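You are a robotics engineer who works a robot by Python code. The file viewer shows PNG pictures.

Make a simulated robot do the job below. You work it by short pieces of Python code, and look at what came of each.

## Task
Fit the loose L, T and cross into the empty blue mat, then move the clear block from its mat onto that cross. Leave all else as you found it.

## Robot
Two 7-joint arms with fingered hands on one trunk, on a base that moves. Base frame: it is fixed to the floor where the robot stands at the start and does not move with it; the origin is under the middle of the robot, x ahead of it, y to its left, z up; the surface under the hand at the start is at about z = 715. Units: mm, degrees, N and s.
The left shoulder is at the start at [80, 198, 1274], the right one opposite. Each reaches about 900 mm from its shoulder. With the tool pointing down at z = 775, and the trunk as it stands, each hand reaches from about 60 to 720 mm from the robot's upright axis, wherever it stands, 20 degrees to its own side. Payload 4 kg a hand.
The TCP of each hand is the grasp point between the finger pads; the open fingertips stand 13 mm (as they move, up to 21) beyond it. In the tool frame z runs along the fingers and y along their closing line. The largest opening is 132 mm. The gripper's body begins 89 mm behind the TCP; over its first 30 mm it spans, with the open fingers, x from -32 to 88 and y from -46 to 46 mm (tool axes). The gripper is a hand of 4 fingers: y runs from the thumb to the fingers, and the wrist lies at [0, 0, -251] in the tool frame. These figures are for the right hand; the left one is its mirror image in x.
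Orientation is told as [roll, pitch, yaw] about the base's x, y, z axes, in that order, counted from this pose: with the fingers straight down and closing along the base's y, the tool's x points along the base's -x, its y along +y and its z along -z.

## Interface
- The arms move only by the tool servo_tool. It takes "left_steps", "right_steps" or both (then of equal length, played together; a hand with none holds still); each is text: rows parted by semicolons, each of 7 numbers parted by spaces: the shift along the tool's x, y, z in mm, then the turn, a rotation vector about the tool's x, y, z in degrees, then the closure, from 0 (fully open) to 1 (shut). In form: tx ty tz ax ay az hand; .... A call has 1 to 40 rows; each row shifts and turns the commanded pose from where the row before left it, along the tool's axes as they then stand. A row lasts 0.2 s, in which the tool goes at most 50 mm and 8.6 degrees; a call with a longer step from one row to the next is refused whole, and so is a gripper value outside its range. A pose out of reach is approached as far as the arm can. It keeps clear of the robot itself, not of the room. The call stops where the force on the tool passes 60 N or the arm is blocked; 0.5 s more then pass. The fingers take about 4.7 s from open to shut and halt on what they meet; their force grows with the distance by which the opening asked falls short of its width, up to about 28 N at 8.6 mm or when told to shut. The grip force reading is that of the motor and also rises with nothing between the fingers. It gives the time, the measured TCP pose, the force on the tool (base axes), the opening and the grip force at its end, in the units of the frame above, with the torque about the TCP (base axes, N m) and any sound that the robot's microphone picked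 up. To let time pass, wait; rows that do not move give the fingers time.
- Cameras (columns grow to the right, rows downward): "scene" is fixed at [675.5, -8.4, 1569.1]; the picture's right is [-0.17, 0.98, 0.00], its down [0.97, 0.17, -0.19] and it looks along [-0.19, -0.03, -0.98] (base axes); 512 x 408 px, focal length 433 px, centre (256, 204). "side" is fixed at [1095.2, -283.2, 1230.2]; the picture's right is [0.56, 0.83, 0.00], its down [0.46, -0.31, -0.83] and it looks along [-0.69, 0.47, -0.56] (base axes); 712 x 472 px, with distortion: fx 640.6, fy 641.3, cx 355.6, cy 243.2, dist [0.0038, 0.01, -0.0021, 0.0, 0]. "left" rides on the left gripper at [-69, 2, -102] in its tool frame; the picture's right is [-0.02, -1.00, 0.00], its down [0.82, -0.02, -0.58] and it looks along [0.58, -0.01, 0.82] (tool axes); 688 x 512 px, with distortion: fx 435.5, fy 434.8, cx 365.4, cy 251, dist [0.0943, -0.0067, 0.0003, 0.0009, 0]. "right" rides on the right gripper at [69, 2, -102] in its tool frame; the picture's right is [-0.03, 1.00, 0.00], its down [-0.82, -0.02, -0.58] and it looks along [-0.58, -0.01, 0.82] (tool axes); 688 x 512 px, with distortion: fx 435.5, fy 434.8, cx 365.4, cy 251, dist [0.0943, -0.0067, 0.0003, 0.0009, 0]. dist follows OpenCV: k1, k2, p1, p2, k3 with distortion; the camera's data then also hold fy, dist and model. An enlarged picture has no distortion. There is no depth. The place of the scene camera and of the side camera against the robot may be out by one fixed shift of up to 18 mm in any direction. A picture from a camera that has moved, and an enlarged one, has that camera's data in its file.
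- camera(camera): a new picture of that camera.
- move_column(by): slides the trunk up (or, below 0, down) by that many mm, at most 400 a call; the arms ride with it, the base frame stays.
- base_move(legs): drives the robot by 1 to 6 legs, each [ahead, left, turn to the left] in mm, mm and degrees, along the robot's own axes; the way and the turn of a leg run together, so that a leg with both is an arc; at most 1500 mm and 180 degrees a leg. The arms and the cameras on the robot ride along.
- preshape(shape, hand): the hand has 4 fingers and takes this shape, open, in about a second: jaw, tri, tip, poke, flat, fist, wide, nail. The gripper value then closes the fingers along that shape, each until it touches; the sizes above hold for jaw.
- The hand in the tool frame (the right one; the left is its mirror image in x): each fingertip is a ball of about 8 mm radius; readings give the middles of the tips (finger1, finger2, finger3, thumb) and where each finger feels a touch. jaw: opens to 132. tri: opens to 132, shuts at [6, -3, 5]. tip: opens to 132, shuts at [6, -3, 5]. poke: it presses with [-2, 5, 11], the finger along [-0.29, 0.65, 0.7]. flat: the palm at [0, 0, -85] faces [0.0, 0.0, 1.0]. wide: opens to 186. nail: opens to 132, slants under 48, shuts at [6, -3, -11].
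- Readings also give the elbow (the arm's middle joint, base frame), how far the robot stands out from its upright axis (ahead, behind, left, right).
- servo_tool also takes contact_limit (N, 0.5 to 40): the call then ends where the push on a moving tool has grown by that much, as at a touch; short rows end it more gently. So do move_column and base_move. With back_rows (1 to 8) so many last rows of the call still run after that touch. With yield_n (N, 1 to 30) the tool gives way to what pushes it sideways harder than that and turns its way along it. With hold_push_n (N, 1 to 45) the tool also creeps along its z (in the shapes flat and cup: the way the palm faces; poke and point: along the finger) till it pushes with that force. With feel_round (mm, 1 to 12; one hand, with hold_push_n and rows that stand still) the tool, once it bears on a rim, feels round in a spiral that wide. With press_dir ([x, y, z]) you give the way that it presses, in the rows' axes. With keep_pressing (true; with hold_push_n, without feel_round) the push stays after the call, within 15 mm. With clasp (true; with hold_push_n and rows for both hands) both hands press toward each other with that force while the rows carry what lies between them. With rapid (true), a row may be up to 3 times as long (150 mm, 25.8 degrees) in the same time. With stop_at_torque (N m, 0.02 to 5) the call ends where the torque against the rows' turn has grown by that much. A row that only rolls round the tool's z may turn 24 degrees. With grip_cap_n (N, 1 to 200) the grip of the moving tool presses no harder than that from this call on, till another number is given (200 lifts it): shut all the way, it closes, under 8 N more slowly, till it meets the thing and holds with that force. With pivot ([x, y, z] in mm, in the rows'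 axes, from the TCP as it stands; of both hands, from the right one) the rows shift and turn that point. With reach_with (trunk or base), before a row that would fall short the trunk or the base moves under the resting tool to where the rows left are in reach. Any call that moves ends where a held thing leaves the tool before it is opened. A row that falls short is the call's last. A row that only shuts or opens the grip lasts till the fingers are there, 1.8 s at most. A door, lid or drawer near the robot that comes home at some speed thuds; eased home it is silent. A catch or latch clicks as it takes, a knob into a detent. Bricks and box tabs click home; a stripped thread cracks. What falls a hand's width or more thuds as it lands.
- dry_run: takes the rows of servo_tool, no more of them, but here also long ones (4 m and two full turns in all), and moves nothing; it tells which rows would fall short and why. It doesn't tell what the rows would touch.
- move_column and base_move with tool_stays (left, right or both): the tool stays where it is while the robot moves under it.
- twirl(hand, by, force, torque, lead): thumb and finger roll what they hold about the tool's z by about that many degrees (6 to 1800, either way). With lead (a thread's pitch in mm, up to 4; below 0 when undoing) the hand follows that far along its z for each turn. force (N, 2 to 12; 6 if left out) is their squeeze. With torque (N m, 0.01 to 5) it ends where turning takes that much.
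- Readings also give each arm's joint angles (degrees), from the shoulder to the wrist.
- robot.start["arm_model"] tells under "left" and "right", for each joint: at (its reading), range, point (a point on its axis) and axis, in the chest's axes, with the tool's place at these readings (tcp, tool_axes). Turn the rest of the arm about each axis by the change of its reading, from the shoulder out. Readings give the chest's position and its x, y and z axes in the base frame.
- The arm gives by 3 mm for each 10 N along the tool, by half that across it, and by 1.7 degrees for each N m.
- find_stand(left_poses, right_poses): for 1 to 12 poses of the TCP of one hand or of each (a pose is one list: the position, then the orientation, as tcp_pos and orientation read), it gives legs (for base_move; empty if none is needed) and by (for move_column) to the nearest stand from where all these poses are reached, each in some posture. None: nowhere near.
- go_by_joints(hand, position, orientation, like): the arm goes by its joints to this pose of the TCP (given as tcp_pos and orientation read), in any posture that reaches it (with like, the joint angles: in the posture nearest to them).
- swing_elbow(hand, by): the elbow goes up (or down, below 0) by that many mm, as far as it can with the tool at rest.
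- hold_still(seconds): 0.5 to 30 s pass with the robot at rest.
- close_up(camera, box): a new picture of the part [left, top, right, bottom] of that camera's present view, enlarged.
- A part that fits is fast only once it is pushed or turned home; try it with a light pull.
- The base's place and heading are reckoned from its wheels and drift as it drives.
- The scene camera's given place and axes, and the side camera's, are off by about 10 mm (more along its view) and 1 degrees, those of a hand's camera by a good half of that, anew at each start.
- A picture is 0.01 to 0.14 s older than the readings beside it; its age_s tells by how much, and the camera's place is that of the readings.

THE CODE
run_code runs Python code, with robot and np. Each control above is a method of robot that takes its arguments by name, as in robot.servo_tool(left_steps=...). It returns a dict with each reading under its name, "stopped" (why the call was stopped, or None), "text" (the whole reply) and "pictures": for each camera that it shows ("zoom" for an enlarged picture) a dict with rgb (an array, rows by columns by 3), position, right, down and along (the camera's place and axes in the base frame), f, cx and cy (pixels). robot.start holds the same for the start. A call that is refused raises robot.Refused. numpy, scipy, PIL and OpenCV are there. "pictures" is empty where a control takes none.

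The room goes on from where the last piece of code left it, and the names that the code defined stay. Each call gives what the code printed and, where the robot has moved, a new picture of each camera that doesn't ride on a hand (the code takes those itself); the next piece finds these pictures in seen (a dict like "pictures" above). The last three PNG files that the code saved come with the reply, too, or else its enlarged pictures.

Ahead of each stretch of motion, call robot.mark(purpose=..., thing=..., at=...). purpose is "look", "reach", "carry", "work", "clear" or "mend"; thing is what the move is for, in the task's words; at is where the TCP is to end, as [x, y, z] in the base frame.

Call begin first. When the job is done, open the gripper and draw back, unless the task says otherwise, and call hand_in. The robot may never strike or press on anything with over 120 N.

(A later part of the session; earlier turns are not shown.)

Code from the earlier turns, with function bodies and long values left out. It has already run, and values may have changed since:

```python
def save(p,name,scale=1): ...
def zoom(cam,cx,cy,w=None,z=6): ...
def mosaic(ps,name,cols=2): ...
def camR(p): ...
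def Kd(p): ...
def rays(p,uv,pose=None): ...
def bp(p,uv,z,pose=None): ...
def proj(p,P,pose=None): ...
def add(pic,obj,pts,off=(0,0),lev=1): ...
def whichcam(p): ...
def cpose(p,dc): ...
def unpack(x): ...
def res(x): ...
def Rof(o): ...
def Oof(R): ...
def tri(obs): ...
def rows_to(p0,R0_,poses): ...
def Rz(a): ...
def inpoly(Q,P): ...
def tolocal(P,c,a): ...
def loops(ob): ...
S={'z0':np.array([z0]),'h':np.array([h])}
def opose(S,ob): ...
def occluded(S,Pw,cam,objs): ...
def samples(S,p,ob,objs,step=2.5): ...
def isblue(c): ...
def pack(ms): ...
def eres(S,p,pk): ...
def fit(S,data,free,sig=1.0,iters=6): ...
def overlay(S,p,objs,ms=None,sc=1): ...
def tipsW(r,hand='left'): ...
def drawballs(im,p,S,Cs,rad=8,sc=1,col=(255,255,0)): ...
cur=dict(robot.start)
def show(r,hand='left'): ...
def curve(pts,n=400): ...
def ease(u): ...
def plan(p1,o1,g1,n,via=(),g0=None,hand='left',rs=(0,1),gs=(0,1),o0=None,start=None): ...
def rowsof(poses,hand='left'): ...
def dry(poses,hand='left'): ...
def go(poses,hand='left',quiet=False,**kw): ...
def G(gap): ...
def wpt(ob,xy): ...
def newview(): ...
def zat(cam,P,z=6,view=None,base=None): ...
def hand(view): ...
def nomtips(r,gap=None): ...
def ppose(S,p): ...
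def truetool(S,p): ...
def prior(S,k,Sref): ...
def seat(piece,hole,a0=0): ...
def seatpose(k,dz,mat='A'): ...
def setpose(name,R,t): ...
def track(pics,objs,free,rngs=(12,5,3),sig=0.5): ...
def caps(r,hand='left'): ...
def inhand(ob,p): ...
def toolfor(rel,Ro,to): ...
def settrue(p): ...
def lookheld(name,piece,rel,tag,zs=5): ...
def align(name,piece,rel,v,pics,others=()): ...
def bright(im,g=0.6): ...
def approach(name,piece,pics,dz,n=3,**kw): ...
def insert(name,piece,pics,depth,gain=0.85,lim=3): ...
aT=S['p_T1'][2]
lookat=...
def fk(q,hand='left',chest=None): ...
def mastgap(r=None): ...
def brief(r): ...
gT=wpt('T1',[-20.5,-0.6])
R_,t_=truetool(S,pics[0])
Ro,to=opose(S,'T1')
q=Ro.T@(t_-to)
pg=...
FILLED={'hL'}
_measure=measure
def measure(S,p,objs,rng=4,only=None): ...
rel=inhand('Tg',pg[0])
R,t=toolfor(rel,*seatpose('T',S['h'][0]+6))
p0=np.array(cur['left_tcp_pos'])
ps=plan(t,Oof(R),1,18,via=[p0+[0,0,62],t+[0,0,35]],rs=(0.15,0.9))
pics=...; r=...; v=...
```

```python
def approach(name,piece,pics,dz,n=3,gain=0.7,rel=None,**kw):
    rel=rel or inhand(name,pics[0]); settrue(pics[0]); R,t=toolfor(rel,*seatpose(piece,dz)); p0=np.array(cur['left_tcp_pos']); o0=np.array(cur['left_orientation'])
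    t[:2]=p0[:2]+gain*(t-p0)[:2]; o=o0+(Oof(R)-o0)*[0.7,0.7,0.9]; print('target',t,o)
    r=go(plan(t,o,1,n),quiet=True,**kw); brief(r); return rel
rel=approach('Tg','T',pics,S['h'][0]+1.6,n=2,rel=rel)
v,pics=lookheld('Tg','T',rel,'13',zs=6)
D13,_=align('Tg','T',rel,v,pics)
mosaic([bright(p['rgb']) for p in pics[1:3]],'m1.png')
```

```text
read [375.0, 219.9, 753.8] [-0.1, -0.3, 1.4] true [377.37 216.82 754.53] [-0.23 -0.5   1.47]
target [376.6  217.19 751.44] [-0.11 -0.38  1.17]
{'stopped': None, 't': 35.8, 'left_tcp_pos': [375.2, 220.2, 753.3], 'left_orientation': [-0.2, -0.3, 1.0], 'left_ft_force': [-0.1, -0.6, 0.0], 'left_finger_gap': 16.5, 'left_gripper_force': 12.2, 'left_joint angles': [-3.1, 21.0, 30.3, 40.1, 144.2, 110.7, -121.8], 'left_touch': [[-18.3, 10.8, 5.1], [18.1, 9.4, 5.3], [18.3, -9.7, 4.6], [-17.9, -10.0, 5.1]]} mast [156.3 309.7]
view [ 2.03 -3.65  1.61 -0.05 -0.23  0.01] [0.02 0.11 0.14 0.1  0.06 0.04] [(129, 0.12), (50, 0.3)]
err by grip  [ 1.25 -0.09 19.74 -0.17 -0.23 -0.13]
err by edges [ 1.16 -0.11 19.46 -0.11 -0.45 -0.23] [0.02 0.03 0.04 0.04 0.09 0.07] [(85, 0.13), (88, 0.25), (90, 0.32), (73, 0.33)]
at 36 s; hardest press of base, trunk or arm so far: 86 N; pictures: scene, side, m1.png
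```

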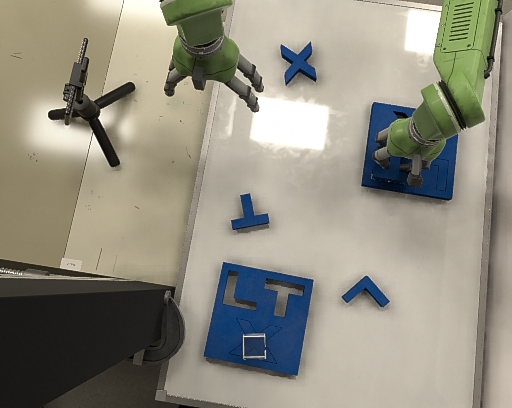

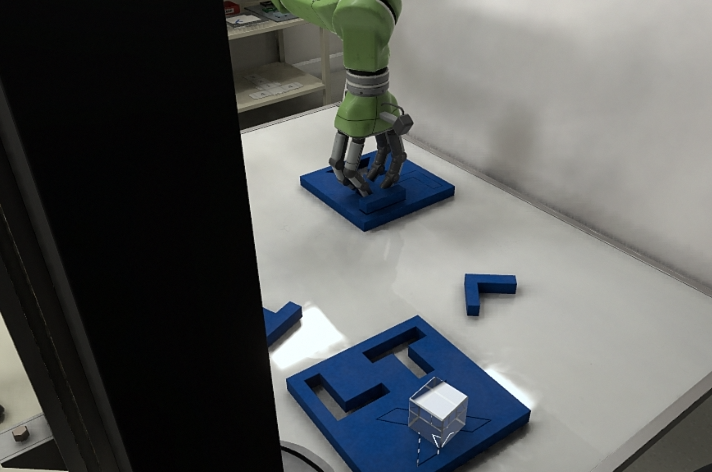

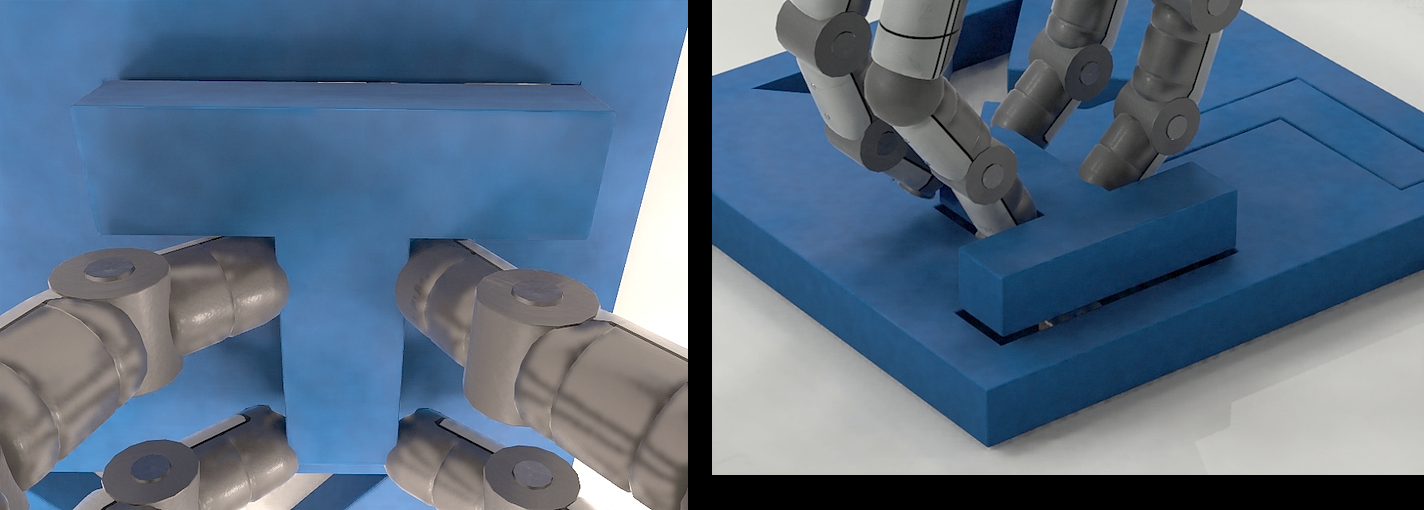

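```python
def insert(name,piece,pics,depth,gain=0.85,lim=2.5,rel=None,keepR=True):
    rel=rel or inhand(name,pics[0]); settrue(pics[0]); p0=np.array(cur['left_tcp_pos']); dz=opose(S,name)[1][2]-S['z0'][0]
    R,t=toolfor(rel,*seatpose(piece,dz))
    if keepR: R=Rof(cur['left_orientation']); t=p0+seatpose(piece,dz)[1]-opose(S,name)[1]
    t=p0+gain*(t-p0)*[1,1,0]; tot=dz-S['h'][0]+depth; print('shift',t-p0)
    zs=np.r_[0.4,np.linspace(1.2,tot,int(np.ceil(tot/1.3)))]
    r=go([(t-[0,0,z],R,1) for z in zs],quiet=True,contact_limit=lim); brief(r); return rel
rel=insert('Tg','T',pics,3.6,gain=0.85,rel=rel)
v,pics=lookheld('Tg','T',rel,'14',zs=6)
D14,_=align('Tg','T',rel,v,pics)
mosaic([bright(p['rgb']) for p in pics[1:3]],'m1.png')
```

```text
read [375.2, 220.2, 753.3] [-0.2, -0.3, 1.0] true [377.45 217.35 752.84] [-0.23 -0.55  1.01]
shift [-0.98  0.1   0.  ]
{'stopped': "stopped in row 6 (left hand): the force on the tool changed by as much as was asked; the commanded pose now lies on the row's line, as far along as the tool got", 't': 37.6, 'left_tcp_pos': [375.6, 220.3, 749.2], 'left_orientation': [-0.1, -0.4, 1.0], 'left_ft_force': [0.2, 0.7, 0.7], 'left_finger_gap': 17.5, 'left_gripper_force': 11.8, 'left_joint angles': [-3.1, 21.0, 29.9, 40.1, 144.5, 110.0, -121.4], 'left_touch': [[-18.1, 10.6, 5.6], [17.9, 9.8, 5.2], [18.4, -9.9, 3.6], [-18.2, -10.4, 4.9]]} mast [156.3 309.2]
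view [ 1.8  -2.17 -0.07  0.1  -0.25 -0.06] [0.02 0.1  0.13 0.1  0.06 0.04] [(132, 0.14), (46, 0.34)]
err by grip  [ 0.76  0.01 16.68 -0.17 -0.35 -0.12]
err by edges [ 0.81  0.05 16.78  0.11 -1.07 -0.18] [0.02 0.03 0.05 0.04 0.1  0.07] [(87, 0.13), (103, 0.26), (88, 0.25), (74, 0.1)]
at 38 s; hardest press of base, trunk or arm so far: 86 N; pictures: scene, side, m1.png
```

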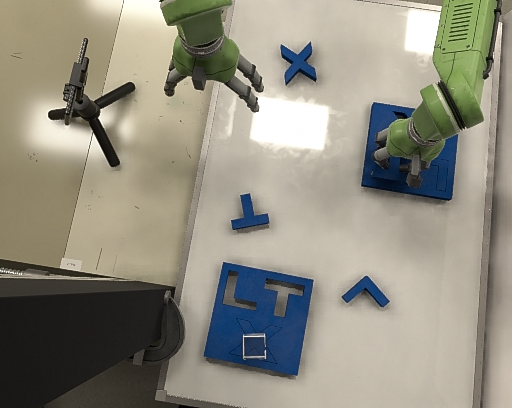

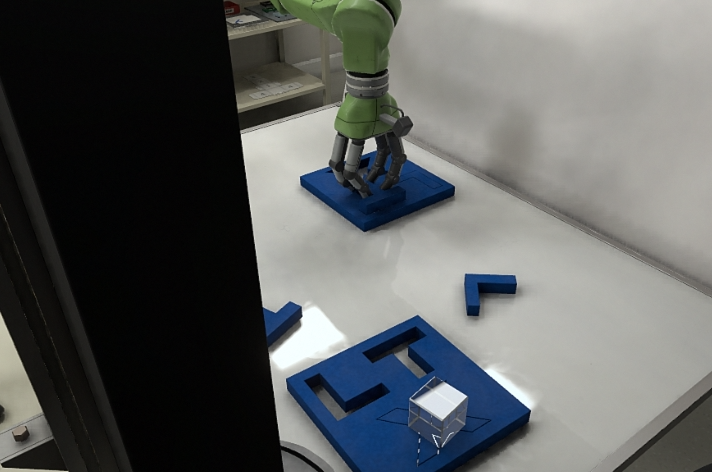

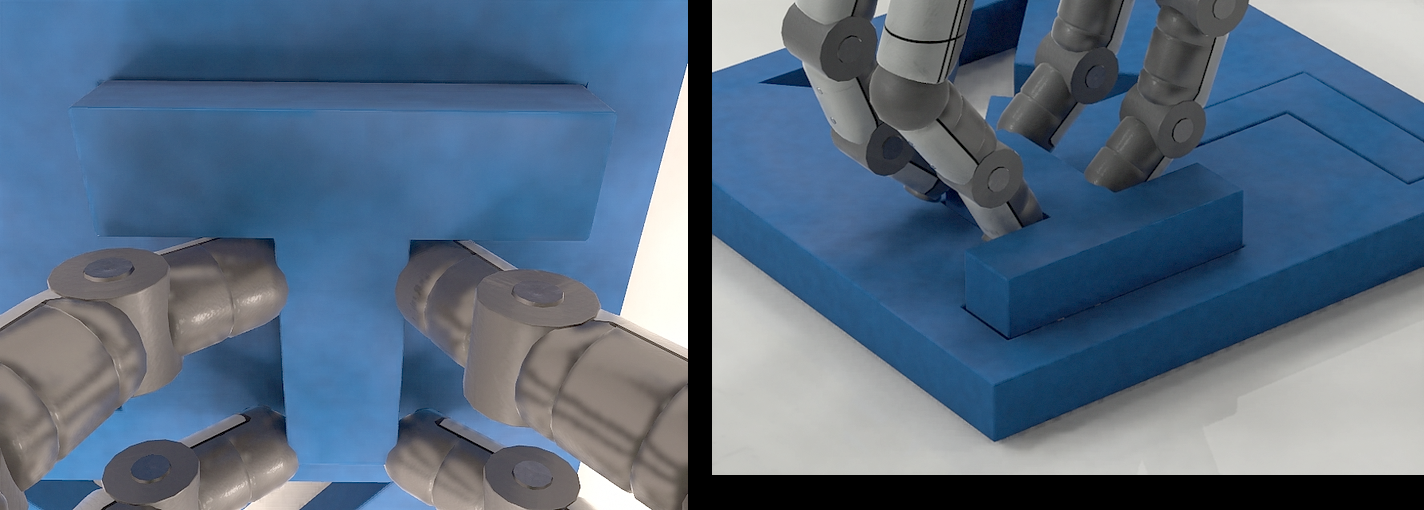

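```python
rel=inhand('Tg',pics[0]); settrue(pics[0]); p0=np.array(cur['left_tcp_pos']); R=Rof(np.array(cur['left_orientation'])+[0,0.4,0.1])
ps=[(p0+d,R,1) for d in np.array([[-1.0,0,0.3],[-1.0,0,0],[-1.0,0,-1.2],[-1.0,0,-2.4],[-1.0,0,-3.6]])]
r=go(ps,quiet=True,contact_limit=2.5); brief(r)
v,pics=lookheld('Tg','T',rel,'15',zs=6)
D15,_=align('Tg','T',rel,v,pics)
mosaic([bright(p['rgb']) for p in pics[1:3]],'m1.png')
```

```text
read [375.6, 220.3, 749.2] [-0.1, -0.4, 1.0] true [376.92 217.45 749.73] [-0.23 -0.68  1.02]
{'stopped': None, 't': 38.9, 'left_tcp_pos': [372.7, 220.0, 745.3], 'left_orientation': [0.3, 0.1, 1.1], 'left_ft_force': [0.9, 0.8, 1.8], 'left_finger_gap': 17.5, 'left_gripper_force': 12.0, 'left_joint angles': [-3.3, 21.4, 29.3, 39.5, 144.2, 109.8, -121.1], 'left_touch': [[-20.0, 10.7, 6.1], [18.6, 9.6, 5.3], [17.5, -9.2, 3.2], [-18.5, -9.6, 4.7]]} mast [157.2 309.8]
view [ 2.85 -1.95 -0.56  0.07 -0.08  0.14] [0.03 0.09 0.12 0.1  0.06 0.04] [(131, 0.12), (42, 0.29)]
err by grip  [-0.61  0.49 12.57  0.65 -0.37 -0.05]
err by edges [-0.47  0.33 12.98  0.02 -0.51 -0.06] [0.03 0.04 0.07 0.05 0.16 0.07] [(66, 0.17), (89, 0.22), (60, 0.35), (67, 0.71)]
at 39 s; hardest press of base, trunk or arm so far: 86 N; pictures: scene, side, m1.png
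```

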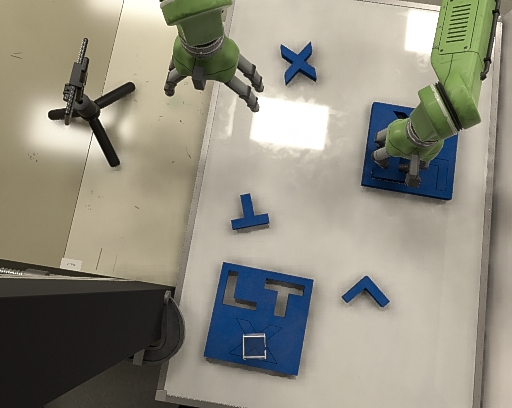

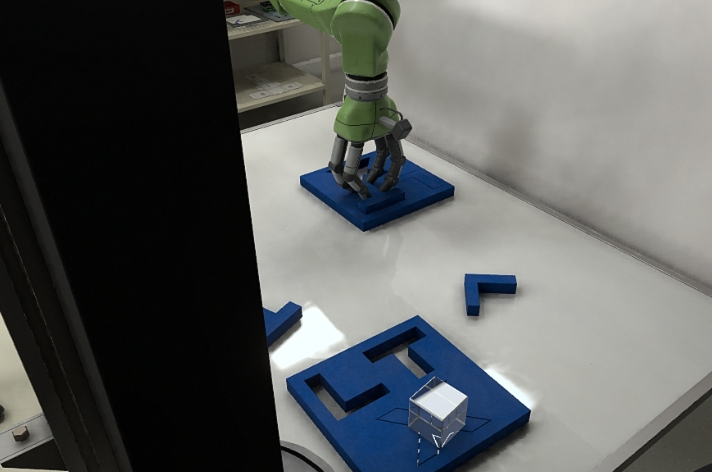

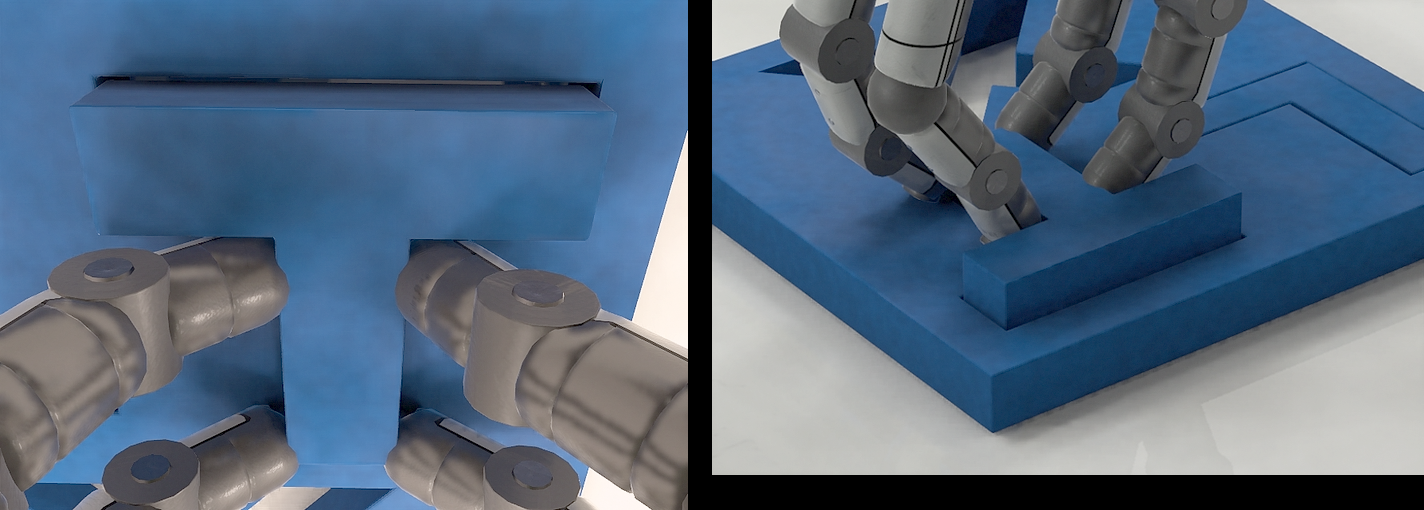

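```python
settrue(pics[0]); p0=np.array(cur['left_tcp_pos'])
robot.mark(purpose='clear',thing='loose T',at=[float(x) for x in p0])
r=robot.servo_tool(left_steps='0 0 0 0 0 0 %.3f'%G(30)); cur.update(r); brief(r)
v=newview(); h=hand(v); c=seatpose('T',14)[1]
pics=[h,zat('left',c,z=1.5,view=v,base=h),zat('side',c,z=6),zat('scene',c,z=6)]
mosaic([bright(p['rgb']) for p in pics],'m1.png')
```

```text
read [372.7, 220.0, 745.3] [0.3, 0.1, 1.1] true [375.71 217.68 745.76] [0.31 0.02 1.15]
{'stopped': None, 't': 40.4, 'left_tcp_pos': [372.2, 220.1, 745.5], 'left_orientation': [0.3, 0.2, 1.1], 'left_ft_force': [0.4, 0.2, 1.1], 'left_finger_gap': 32.9, 'left_gripper_force': 11.8, 'left_joint angles': [-3.3, 21.5, 29.3, 39.4, 144.2, 109.9, -121.1], 'left_touch': [[-20.8, 21.9, 13.9], None, None, [-21.2, -24.3, 12.9]]} mast [157.4 310.2]
at 40 s; hardest press of base, trunk or arm so far: 86 N; pictures: scene, side, m1.png
```

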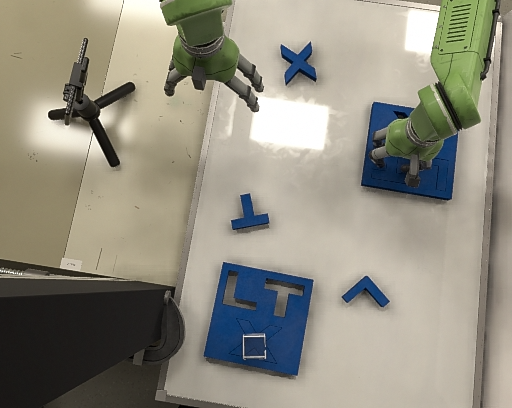

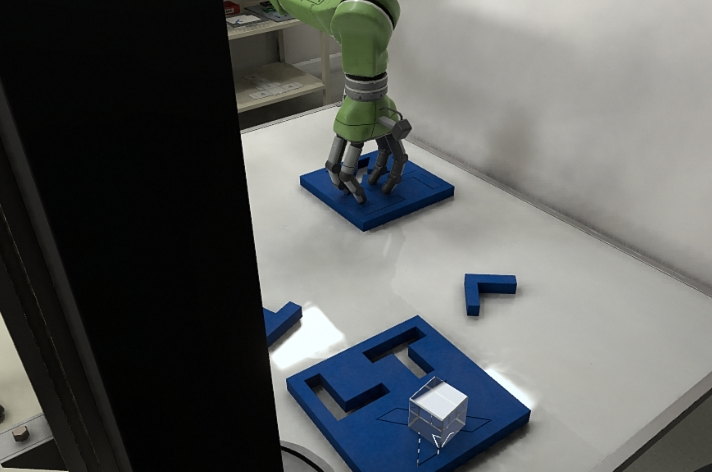

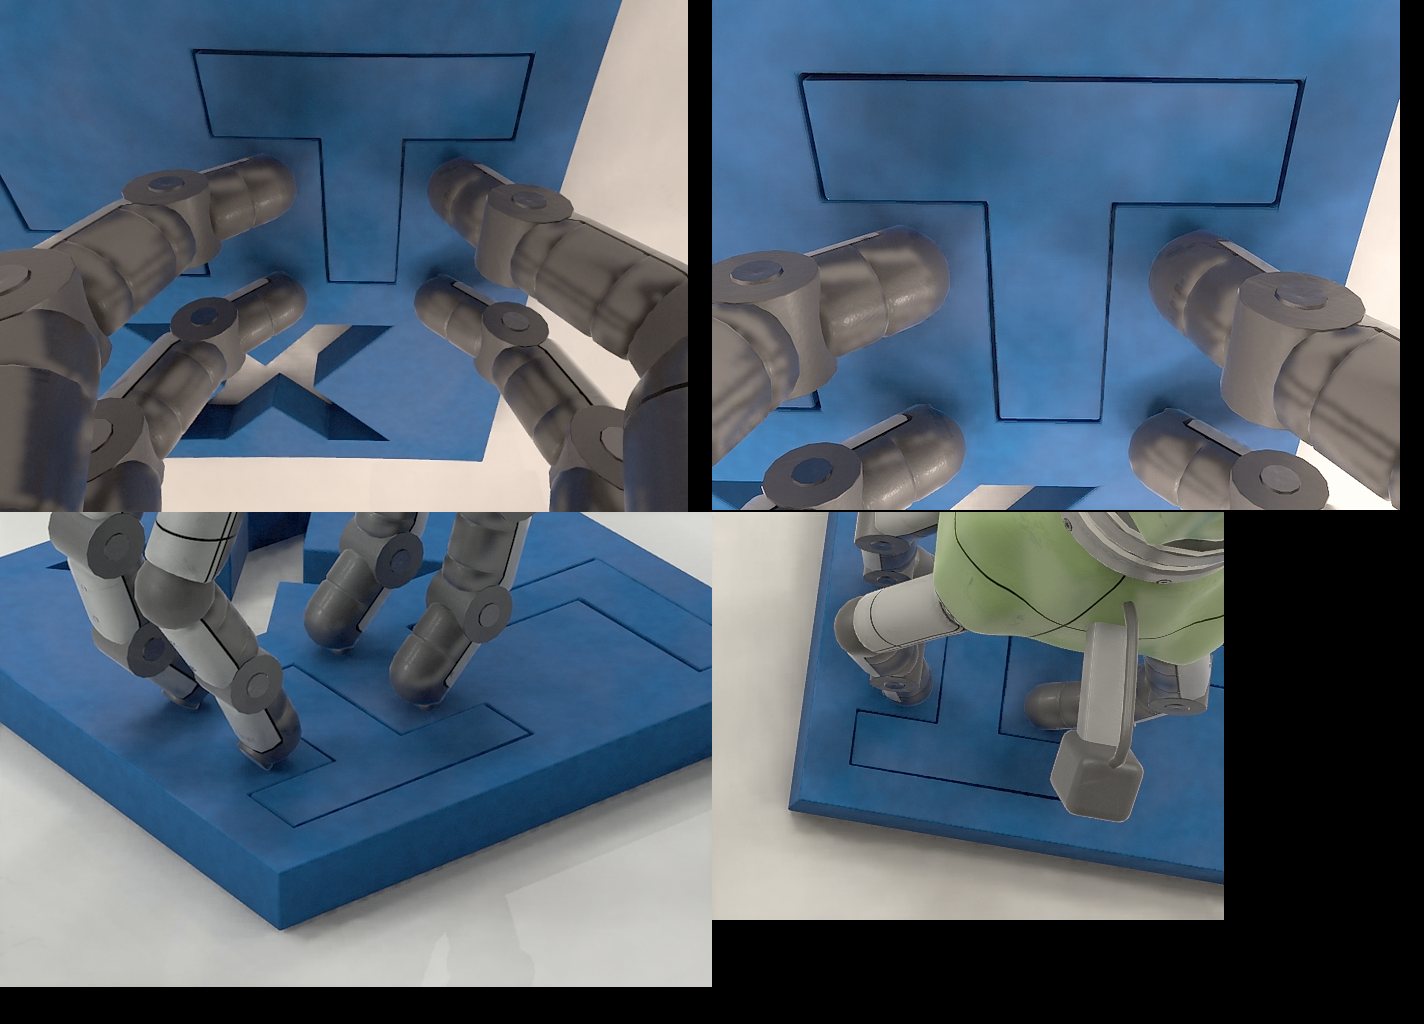

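```python
FILLED.add('hT')
track(pics[2:],['A'],['p_A'],rngs=(8,4,3))
for rng in (14,8,3):
    D=[(p,pack(measure(S,p,['A'],rng))) for p in pics[:2]]; fit(S,D,['v_'+v],sig=0.5)
settrue(pics[0]); p0=np.array(cur['left_tcp_pos'])
gX=wpt('X',[0,-0.5]); aX=S['p_X'][2]; print(gX,aX)
ps=plan([*gX,751],[0,0,aX],G(86),24,via=[p0+[0,0,32],[*gX,772]],g0=G(32),gs=(0.15,0.7),rs=(0.1,0.97))
print(np.array([q[0] for q in ps]).T)
if np.linalg.norm(p0-[375.5,217.7,745.8])<3 and dry(ps):
    robot.mark(purpose='reach',thing='loose cross',at=[float(gX[0]),float(gX[1]),734.])
    r=go(ps,quiet=True); brief(r)
    v,pics,D17=lookat('X','17',(0,0),z=1.2)
    mosaic([bright(overlay(S,p,['X'])) for p in pics],'m1.png')
```

```text
res [(128, 0.18), (88, 0.11)]
p_A [346.04 254.7    0.87] sd [0.02 0.03 0.02]
read [372.2, 220.1, 745.5] [0.3, 0.2, 1.1] true [374.34 216.94 745.64] [0.37 0.19 0.83]
[197.8   -6.94] 107.28480111303026
[[374.29 373.55 370.91 366.04 359.41 351.41 342.31 332.35 321.7  310.54 299.06 287.42 275.78 264.31 253.16 242.52 232.54 223.4  215.28 208.38 202.94 199.33
  197.92 197.8 ]
 [216.88 215.94 212.59 206.42 198.01 187.86 176.33 163.69 150.18 136.04 121.48 106.72  91.95  77.4   63.27  49.77  37.11  25.52  15.23   6.48  -0.42  -4.99
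   -6.79  -6.94]
 [747.16 751.38 756.9  761.98 766.07 769.21 771.55 773.22 774.3  774.88 775.05 774.86 774.41 773.76 772.86 771.68 770.19 768.34 766.09 763.36 760.08 756.22
  752.51 751.  ]]
DRY every row is in reach
{'stopped': None, 't': 45.6, 'left_tcp_pos': [196.0, -4.4, 752.7], 'left_orientation': [0.1, 0.2, 107.2], 'left_ft_force': [-0.5, -0.1, -0.2], 'left_finger_gap': 83.1, 'left_gripper_force': 0.0, 'left_joint angles': [-36.3, 1.3, 29.0, 72.2, 134.3, 128.2, 7.8], 'left_touch': None} mast [ 83.1 169.2]
view [-0.64 -1.95 -0.13 -0.02  0.06 -0.14] [(185, 0.08), (185, 0.1)]
tcp in piece [ 0.75  0.22 35.86] [ 0.1   0.16 -0.14]
at 46 s; hardest press of base, trunk or arm so far: 86 N; pictures: scene, side, m1.png
```

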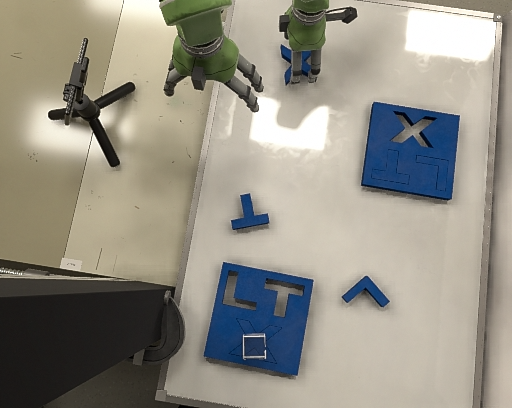

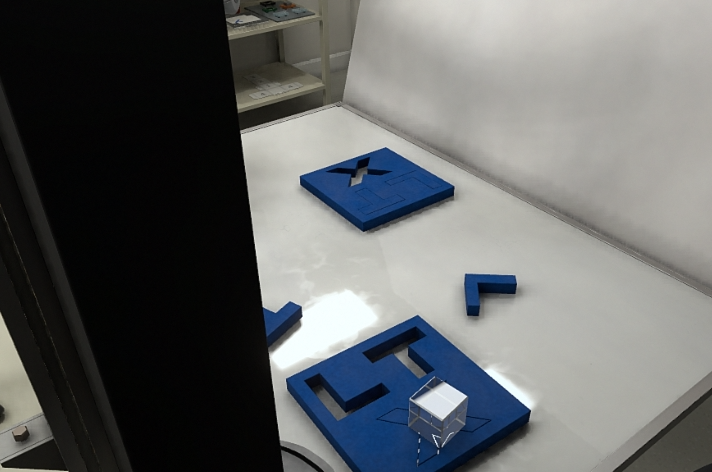

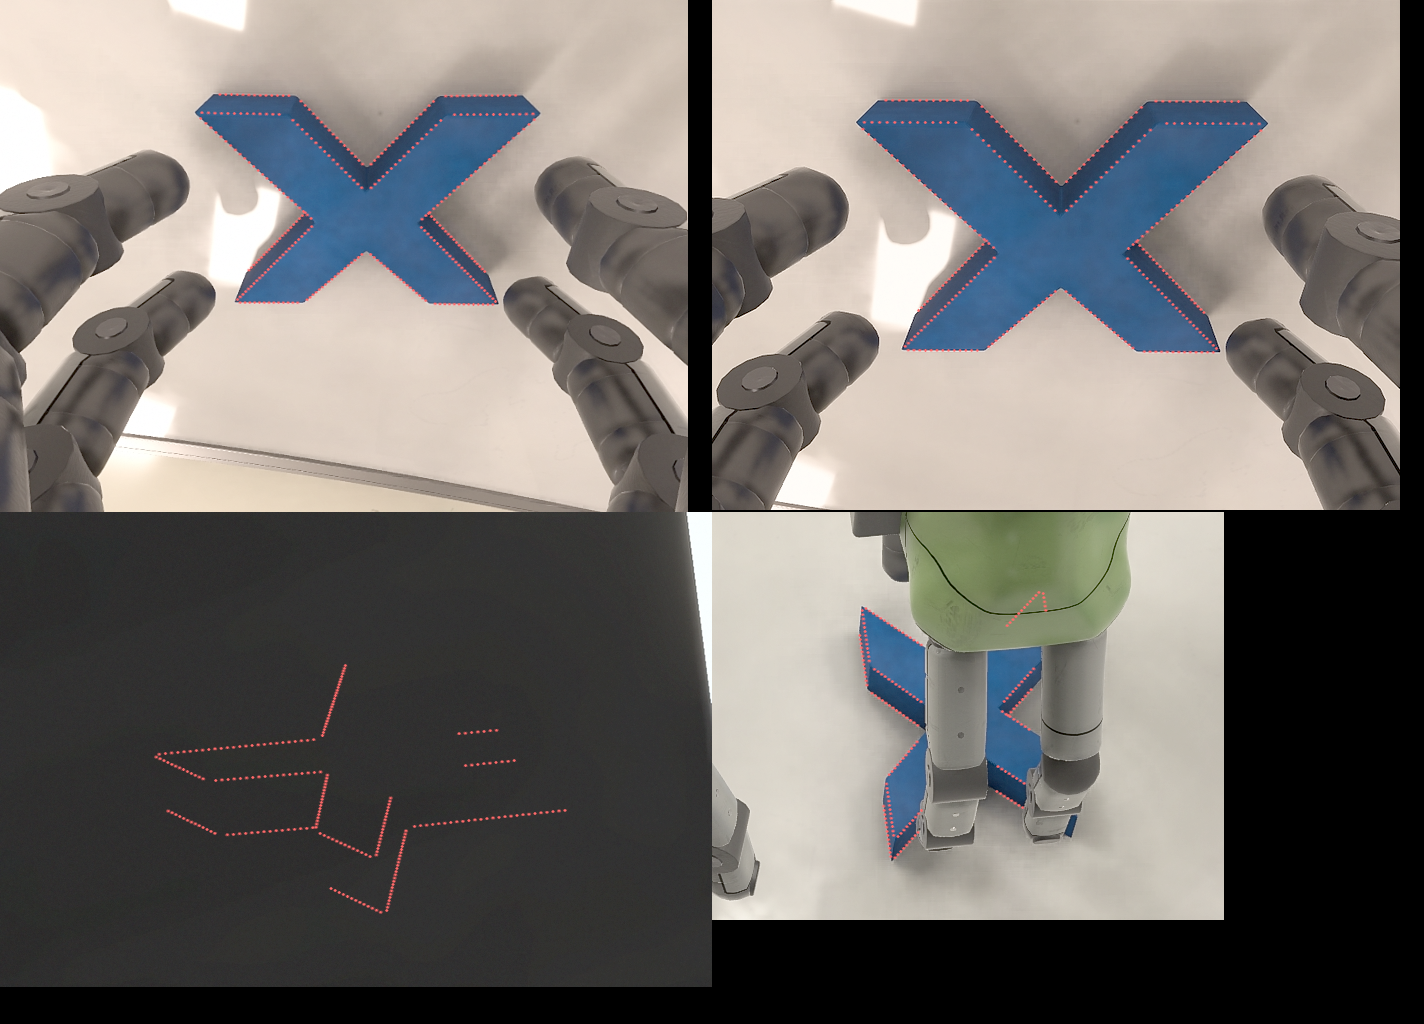

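```python
cA_=np.r_[S['p_A'][:2],730]; cX=seatpose('X',14)[1]
pa=[zat('scene',cA_,z=3.7),zat('side',cA_,z=4.2),zat('scene',cX,z=6),zat('side',cX,z=6)]
track(pa,['A'],['p_A'],rngs=(5,3))
settrue(pics[0]); gX=wpt('X',[0.2,-0.6])
r=go(plan([*gX,734.2],[0,0,aX],G(82),4,g0=G(86)),quiet=True); brief(r)
v,pics,D18=lookat('X','18',(0,0),z=1.2)
R_,t_=truetool(S,pics[0]); Ro,to=opose(S,'X'); q=Ro.T@(t_-to)
if r['stopped'] is None and abs(q[0])<2.5 and abs(q[1])<2.5 and 16<q[2]<18.9:
    r=robot.servo_tool(left_steps='0 0 0 0 0 0 1',grip_cap_n=11); cur.update(r); brief(r); print(r['left_fingertips'])
    h=hand(v); c=np.r_[wpt('X',(0,0)),730]
    pg=[h,zat('left',c,z=1.2,view=v,base=h),zat('scene',c,z=6)]
    for p in pg[:2]:
        for k in ('position','right','down','along'): p[k]=pics[0][k]
    setpose('Xg',*opose(S,'X')); track(pg,['Xg'],['p_Xg'])
    mosaic([bright(overlay(S,p,['Xg'])) for p in pg[1:3]],'m1.png')
```

```text
res [(303, 0.07), (366, 0.12), (201, 0.06), (266, 0.12)]
p_A [346.05 254.66   0.87] sd [0.01 0.01 0.01]
read [196.0, -4.4, 752.7] [0.1, 0.2, 107.2] true [196.89  -6.43 752.07] [  0.1    0.16 107.14]
{'stopped': None, 't': 46.9, 'left_tcp_pos': [199.1, -5.3, 733.6], 'left_orientation': [0.2, 0.1, 107.7], 'left_ft_force': [-0.2, -0.2, -0.2], 'left_finger_gap': 81.4, 'left_gripper_force': 0.0, 'left_joint angles': [-36.2, 2.9, 25.9, 70.8, 137.1, 123.6, 11.1], 'left_touch': None} mast [ 85.5 170.4]
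view [ 0.28 -1.7  -0.53  0.09  0.1  -0.01] [(182, 0.07), (182, 0.09)]
tcp in piece [-0.22 -1.38 17.06] [0.16 0.05 0.34]
{'stopped': None, 't': 48.4, 'left_tcp_pos': [199.2, -5.4, 733.9], 'left_orientation': [0.1, 0.2, 107.6], 'left_ft_force': [0.5, -0.2, 0.3], 'left_finger_gap': 62.4, 'left_gripper_force': 11.0, 'left_joint angles': [-36.2, 2.8, 26.0, 70.8, 137.2, 123.6, 11.1], 'left_touch': [[-21.9, 35.0, 5.0], [22.1, 36.7, 4.8], [21.1, -32.9, 4.9], [-20.9, -35.6, 4.7]]} mast [ 85.4 170.2]
[[-17.8, 39.4, 5.7], [18.1, 39.9, 5.4], [18.1, -36.3, 5.4], [-18.3, -40.3, 4.6]]
res [(139, 0.08), (141, 0.09), (65, 0.15)]
p_Xg [198.06  -8.54 106.11 716.26  -0.03   0.16] sd [0.02 0.02 0.03 0.03 0.07 0.05]
at 48 s; hardest press of base, trunk or arm so far: 86 N; pictures: scene, side, m1.png
```

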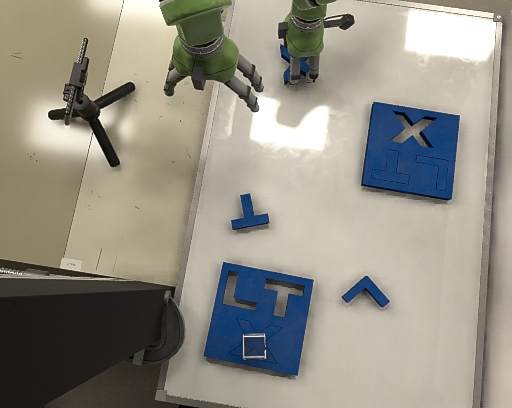

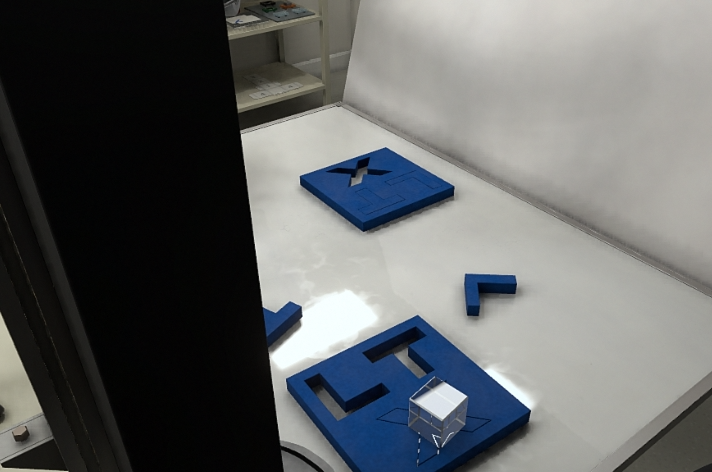

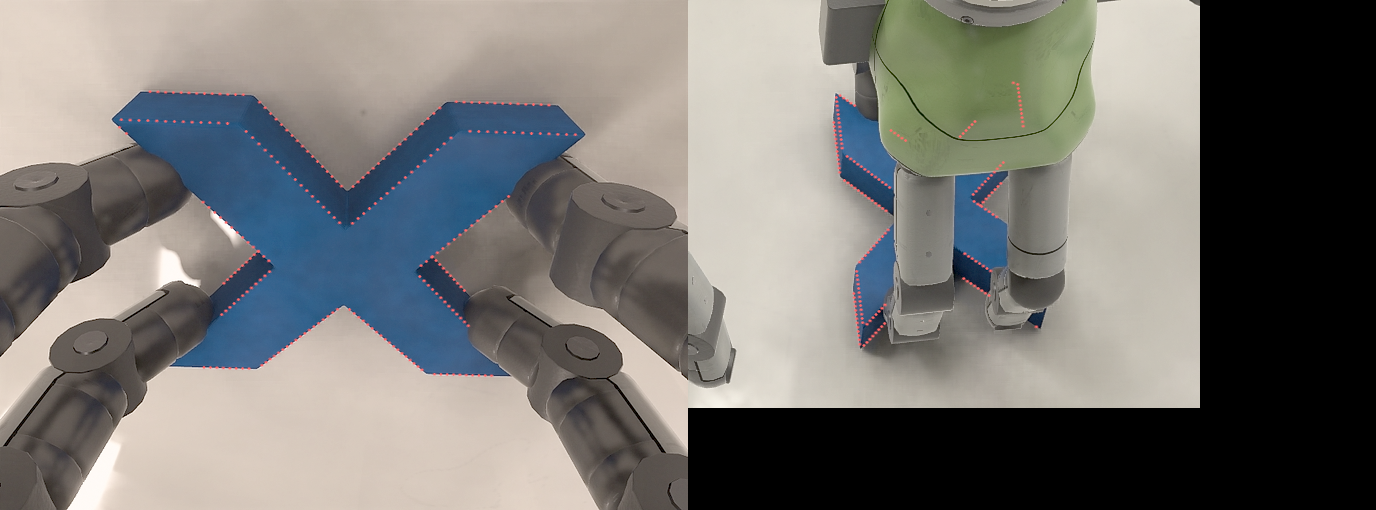

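```python
rel=inhand('Xg',pg[0]); settrue(pg[0]); R,t=toolfor(rel,*seatpose('X',S['h'][0]+5.5)); print('target',t,Oof(R))
p0=np.array(cur['left_tcp_pos'])
ps=plan(t,Oof(R),1,24,via=[p0+[0,0,48],t+[0,0,34]],rs=(0.1,0.93))
print(np.array([q[0] for q in ps]).T)
if dry(ps):
    robot.mark(purpose='carry',thing='loose cross',at=[float(t[0]),float(t[1]),746.])
    r=go(ps,quiet=True); brief(r)
    v,pics=lookheld('Xg','X',rel,'19',zs=6)
    D19,_=align('Xg','X',rel,v,pics)
    mosaic([bright(overlay(S,p,['Xg','A'])) for p in pics],'m1.png')
```

```text
read [199.2, -5.4, 733.9] [0.1, 0.2, 107.6] true [198.71  -6.88 733.27] [  0.16   0.05 107.63]
target [304.22 250.94 755.38] [ 0.18 -0.12  2.  ]
[[198.73 198.94 199.81 201.87 205.3  209.88 215.35 221.48 228.11 235.09 242.31 249.64 256.98 264.22 271.26 277.98 284.27 290.01 295.05 299.2  302.2  303.77
  304.19 304.22]
 [ -6.85  -6.33  -4.2    0.85   9.22  20.42  33.78  48.76  64.95  82.02  99.65 117.58 135.52 153.21 170.4  186.82 202.19 216.22 228.53 238.69 246.01 249.84
  250.87 250.94]
 [734.84 739.35 746.19 754.14 761.71 768.14 773.32 777.37 780.44 782.69 784.22 785.17 785.65 785.74 785.36 784.41 782.81 780.43 777.12 772.73 767.23 761.34
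  756.96 755.38]]
DRY every row is in reach
{'stopped': None, 't': 53.7, 'left_tcp_pos': [304.1, 254.0, 757.3], 'left_orientation': [0.0, -0.3, 2.1], 'left_ft_force': [-0.3, -0.1, 0.2], 'left_finger_gap': 62.8, 'left_gripper_force': 10.7, 'left_joint angles': [0.6, -1.1, 45.6, 53.1, 139.2, 119.8, -129.3], 'left_touch': [[-22.1, 35.7, 6.3], [22.1, 36.5, 4.9], [21.8, -33.6, 5.1], [-21.3, -37.3, 4.6]]} mast [ 96.7 240.1]
view [ 1.21 -1.41  0.1   0.18 -0.04 -0.13] [0.03 0.03 0.06 0.05 0.06 0.03] [(68, 0.13), (61, 0.18)]
err by grip  [ 0.47  0.3  23.79 -0.15 -0.25 -0.08]
err by edges [ 0.41  0.5  23.7   0.16 -1.42 -0.45] [0.03 0.02 0.03 0.03 0.06 0.04] [(132, 0.12), (141, 0.14), (109, 0.12), (62, 0.12)]
at 54 s; hardest press of base, trunk or arm so far: 86 N; pictures: scene, side, m1.png
```

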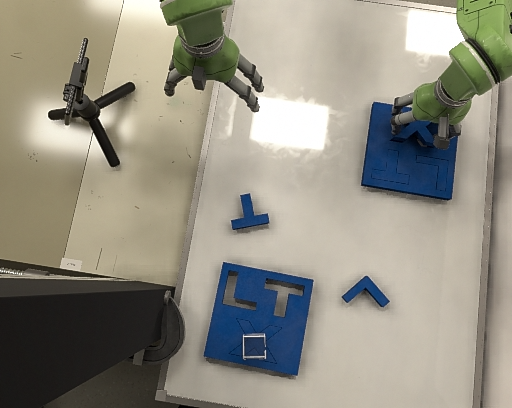

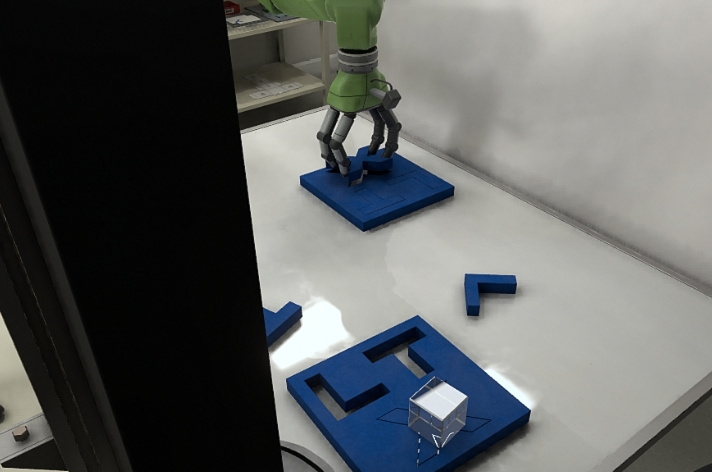

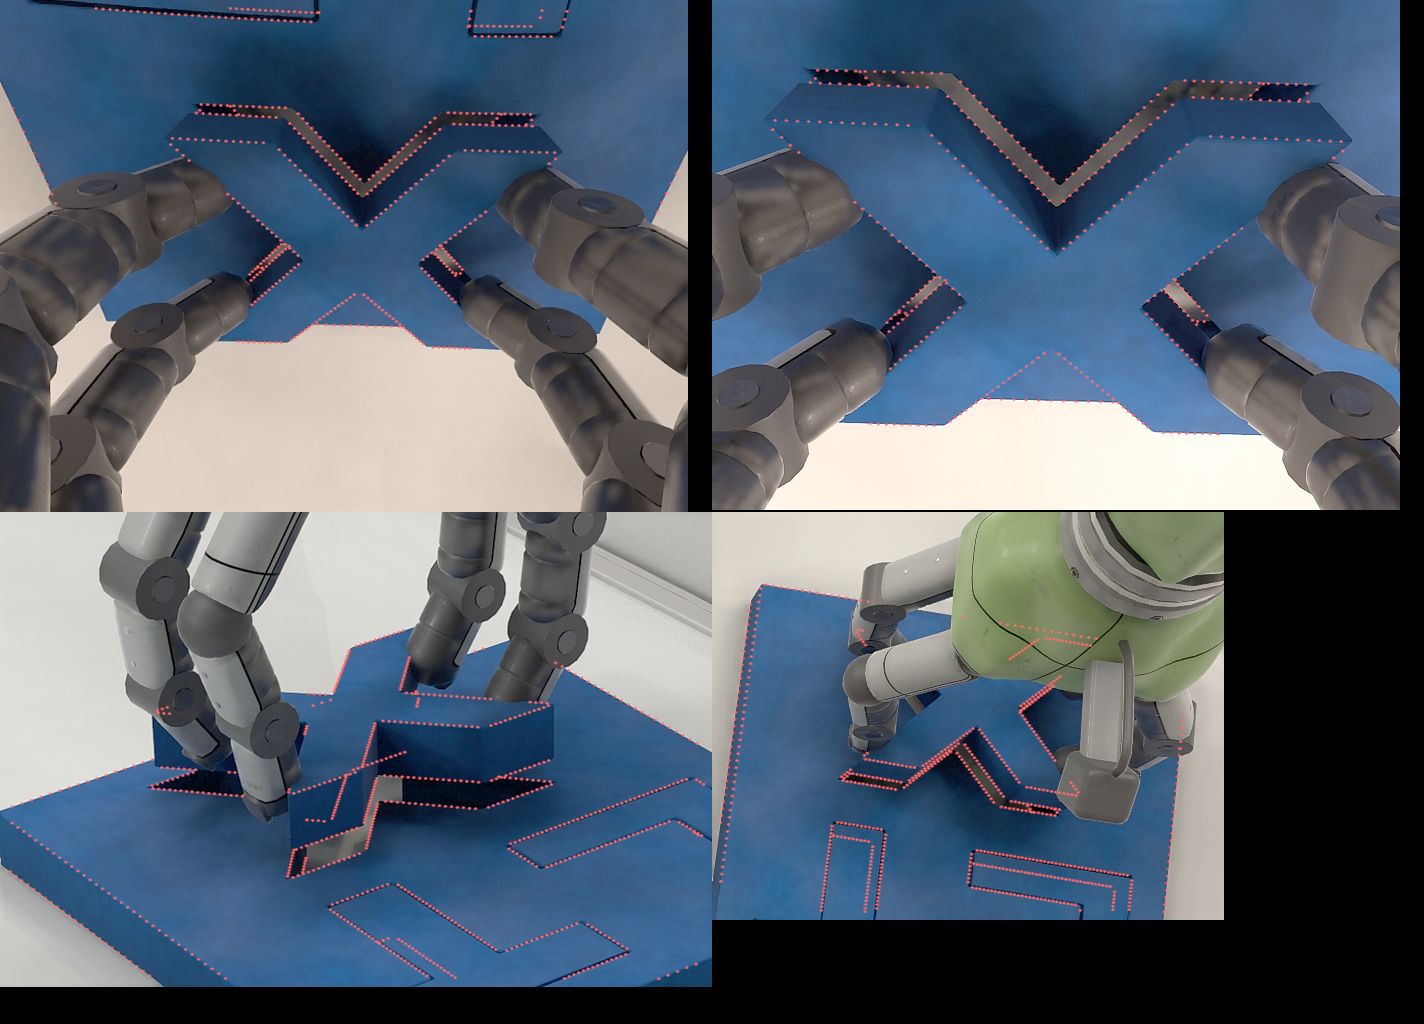

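```python
rel=approach('Xg','X',pics,S['h'][0]+1.6,n=3,gain=0.8)
v,pics=lookheld('Xg','X',rel,'20',zs=6)
D20,_=align('Xg','X',rel,v,pics)
def rimgaps(name,piece):
    Ro,to=opose(S,name); Ra,ta=opose(S,'A'); Q=((np.c_[S['s_'+piece].reshape(-1,2),np.zeros(len(S['s_'+piece])//2)]@Ro.T+to-ta)@Ra)[:,:2]
    Hh=S['s_h'+piece].reshape(-1,2); Hh=Hh[[int(np.argmin(np.linalg.norm(Hh-q,axis=1))) for q in Q]]
    E=np.roll(Hh,-1,0)-Hh; N=np.c_[-E[:,1],E[:,0]]/np.linalg.norm(E,axis=1)[:,None]
    return np.minimum(((Hh-Q)*N).sum(1),((Hh-np.roll(Q,-1,0))*N).sum(1))
print(rimgaps('Xg','X'))
mosaic([bright(p['rgb']) for p in pics[1:3]],'m1.png')
```

```text
read [304.1, 254.0, 757.3] [0.0, -0.3, 2.1] true [304.61 251.28 757.01] [ 0.03 -0.37  1.93]
target [304.63 250.93 751.54] [-0.04  0.63  2.34]
{'stopped': None, 't': 54.8, 'left_tcp_pos': [304.6, 252.4, 752.6], 'left_orientation': [-0.2, 0.6, 2.6], 'left_ft_force': [-1.0, -0.2, 0.0], 'left_finger_gap': 62.8, 'left_gripper_force': 11.1, 'left_joint angles': [0.6, 0.3, 44.4, 51.7, 139.5, 119.5, -128.6], 'left_touch': [[-22.2, 34.7, 4.8], [22.6, 35.7, 5.1], [21.7, -32.7, 4.9], [-21.2, -37.0, 4.7]]} mast [100.8 244.6]
view [ 1.57 -1.6   0.16  0.09  0.12 -0.1 ] [0.04 0.04 0.08 0.06 0.06 0.04] [(50, 0.42), (52, 0.52)]
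err by grip  [ 0.95 -0.1  18.39 -0.05 -0.45  0.01]
err by edges [ 0.85 -0.14 18.28 -0.03 -0.4   0.02] [0.03 0.02 0.04 0.04 0.07 0.04] [(120, 0.12), (129, 0.2), (104, 0.12), (61, 0.29)]
[ 0.33  1.48 -0.33  0.38  0.4  -0.22  1.14  0.09  1.5   1.54  1.26  1.53]
at 55 s; hardest press of base, trunk or arm so far: 86 N; pictures: scene, side, m1.png
```

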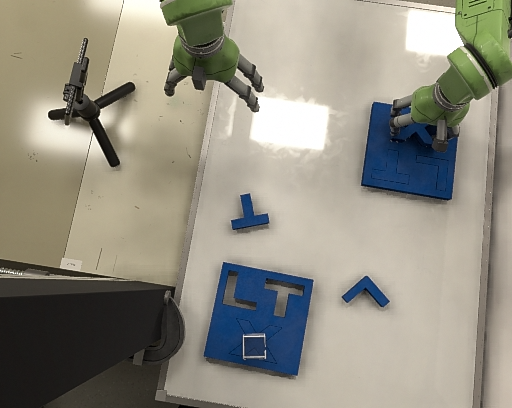

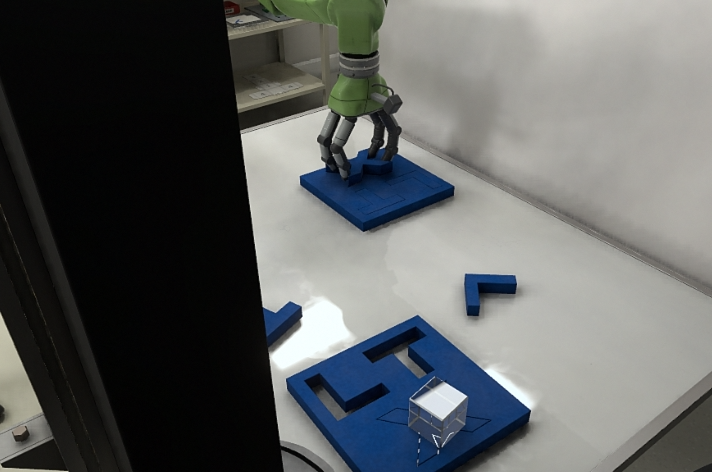

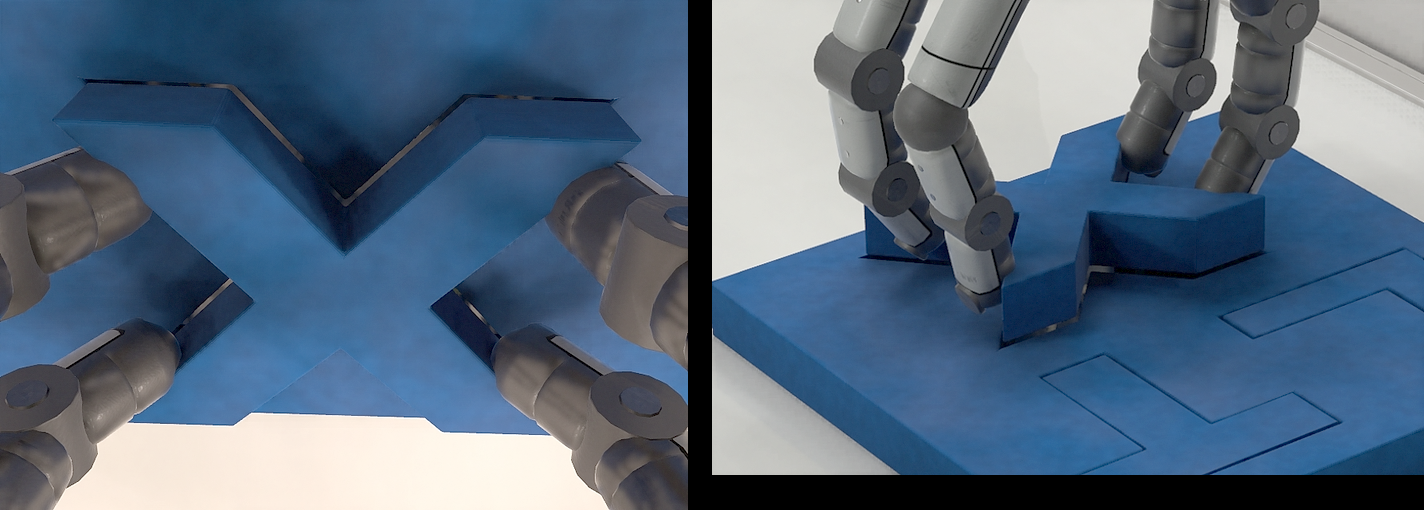

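```python
rel=insert('Xg','X',pics,3.4,gain=1.3)
v,pics=lookheld('Xg','X',rel,'21',zs=6)
D21,_=align('Xg','X',rel,v,pics); print(rimgaps('Xg','X'))
mosaic([bright(p['rgb']) for p in pics[1:3]],'m1.png')
```

```text
read [304.6, 252.4, 752.6] [-0.2, 0.6, 2.6] true [305.45 250.75 751.69] [-0.15  0.62  2.39]
shift [-1.1   0.18  0.  ]
{'stopped': "stopped in row 4 (left hand): the force on the tool changed by as much as was asked; the commanded pose now lies on the row's line, as far along as the tool got", 't': 56.2, 'left_tcp_pos': [303.8, 253.6, 750.6], 'left_orientation': [-0.2, 0.6, 2.6], 'left_ft_force': [-0.2, 0.3, 0.0], 'left_finger_gap': 62.9, 'left_gripper_force': 10.7, 'left_joint angles': [0.6, 0.0, 44.5, 51.9, 139.5, 119.5, -128.6], 'left_touch': [[-22.0, 35.4, 4.8], [21.8, 35.1, 4.7], [21.9, -33.0, 4.8], [-21.2, -37.0, 5.1]]} mast [ 99.9 243.4]
view [ 1.59 -2.06 -1.56  0.08 -0.22 -0.12] [0.04 0.04 0.08 0.06 0.06 0.04] [(53, 0.12), (54, 0.13)]
err by grip  [-0.96  0.14 17.02  0.05 -0.43  0.05]
err by edges [-0.93  0.1  17.17  0.09 -0.3   0.08] [0.03 0.02 0.04 0.04 0.07 0.05] [(114, 0.1), (126, 0.17), (98, 0.11), (62, 0.11)]
[ 1.4   0.04  1.5   1.79  1.37  1.51  0.22  1.43 -0.25  0.12  0.16 -0.3 ]
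at 56 s; hardest press of base, trunk or arm so far: 86 N; pictures: scene, side, m1.png
```

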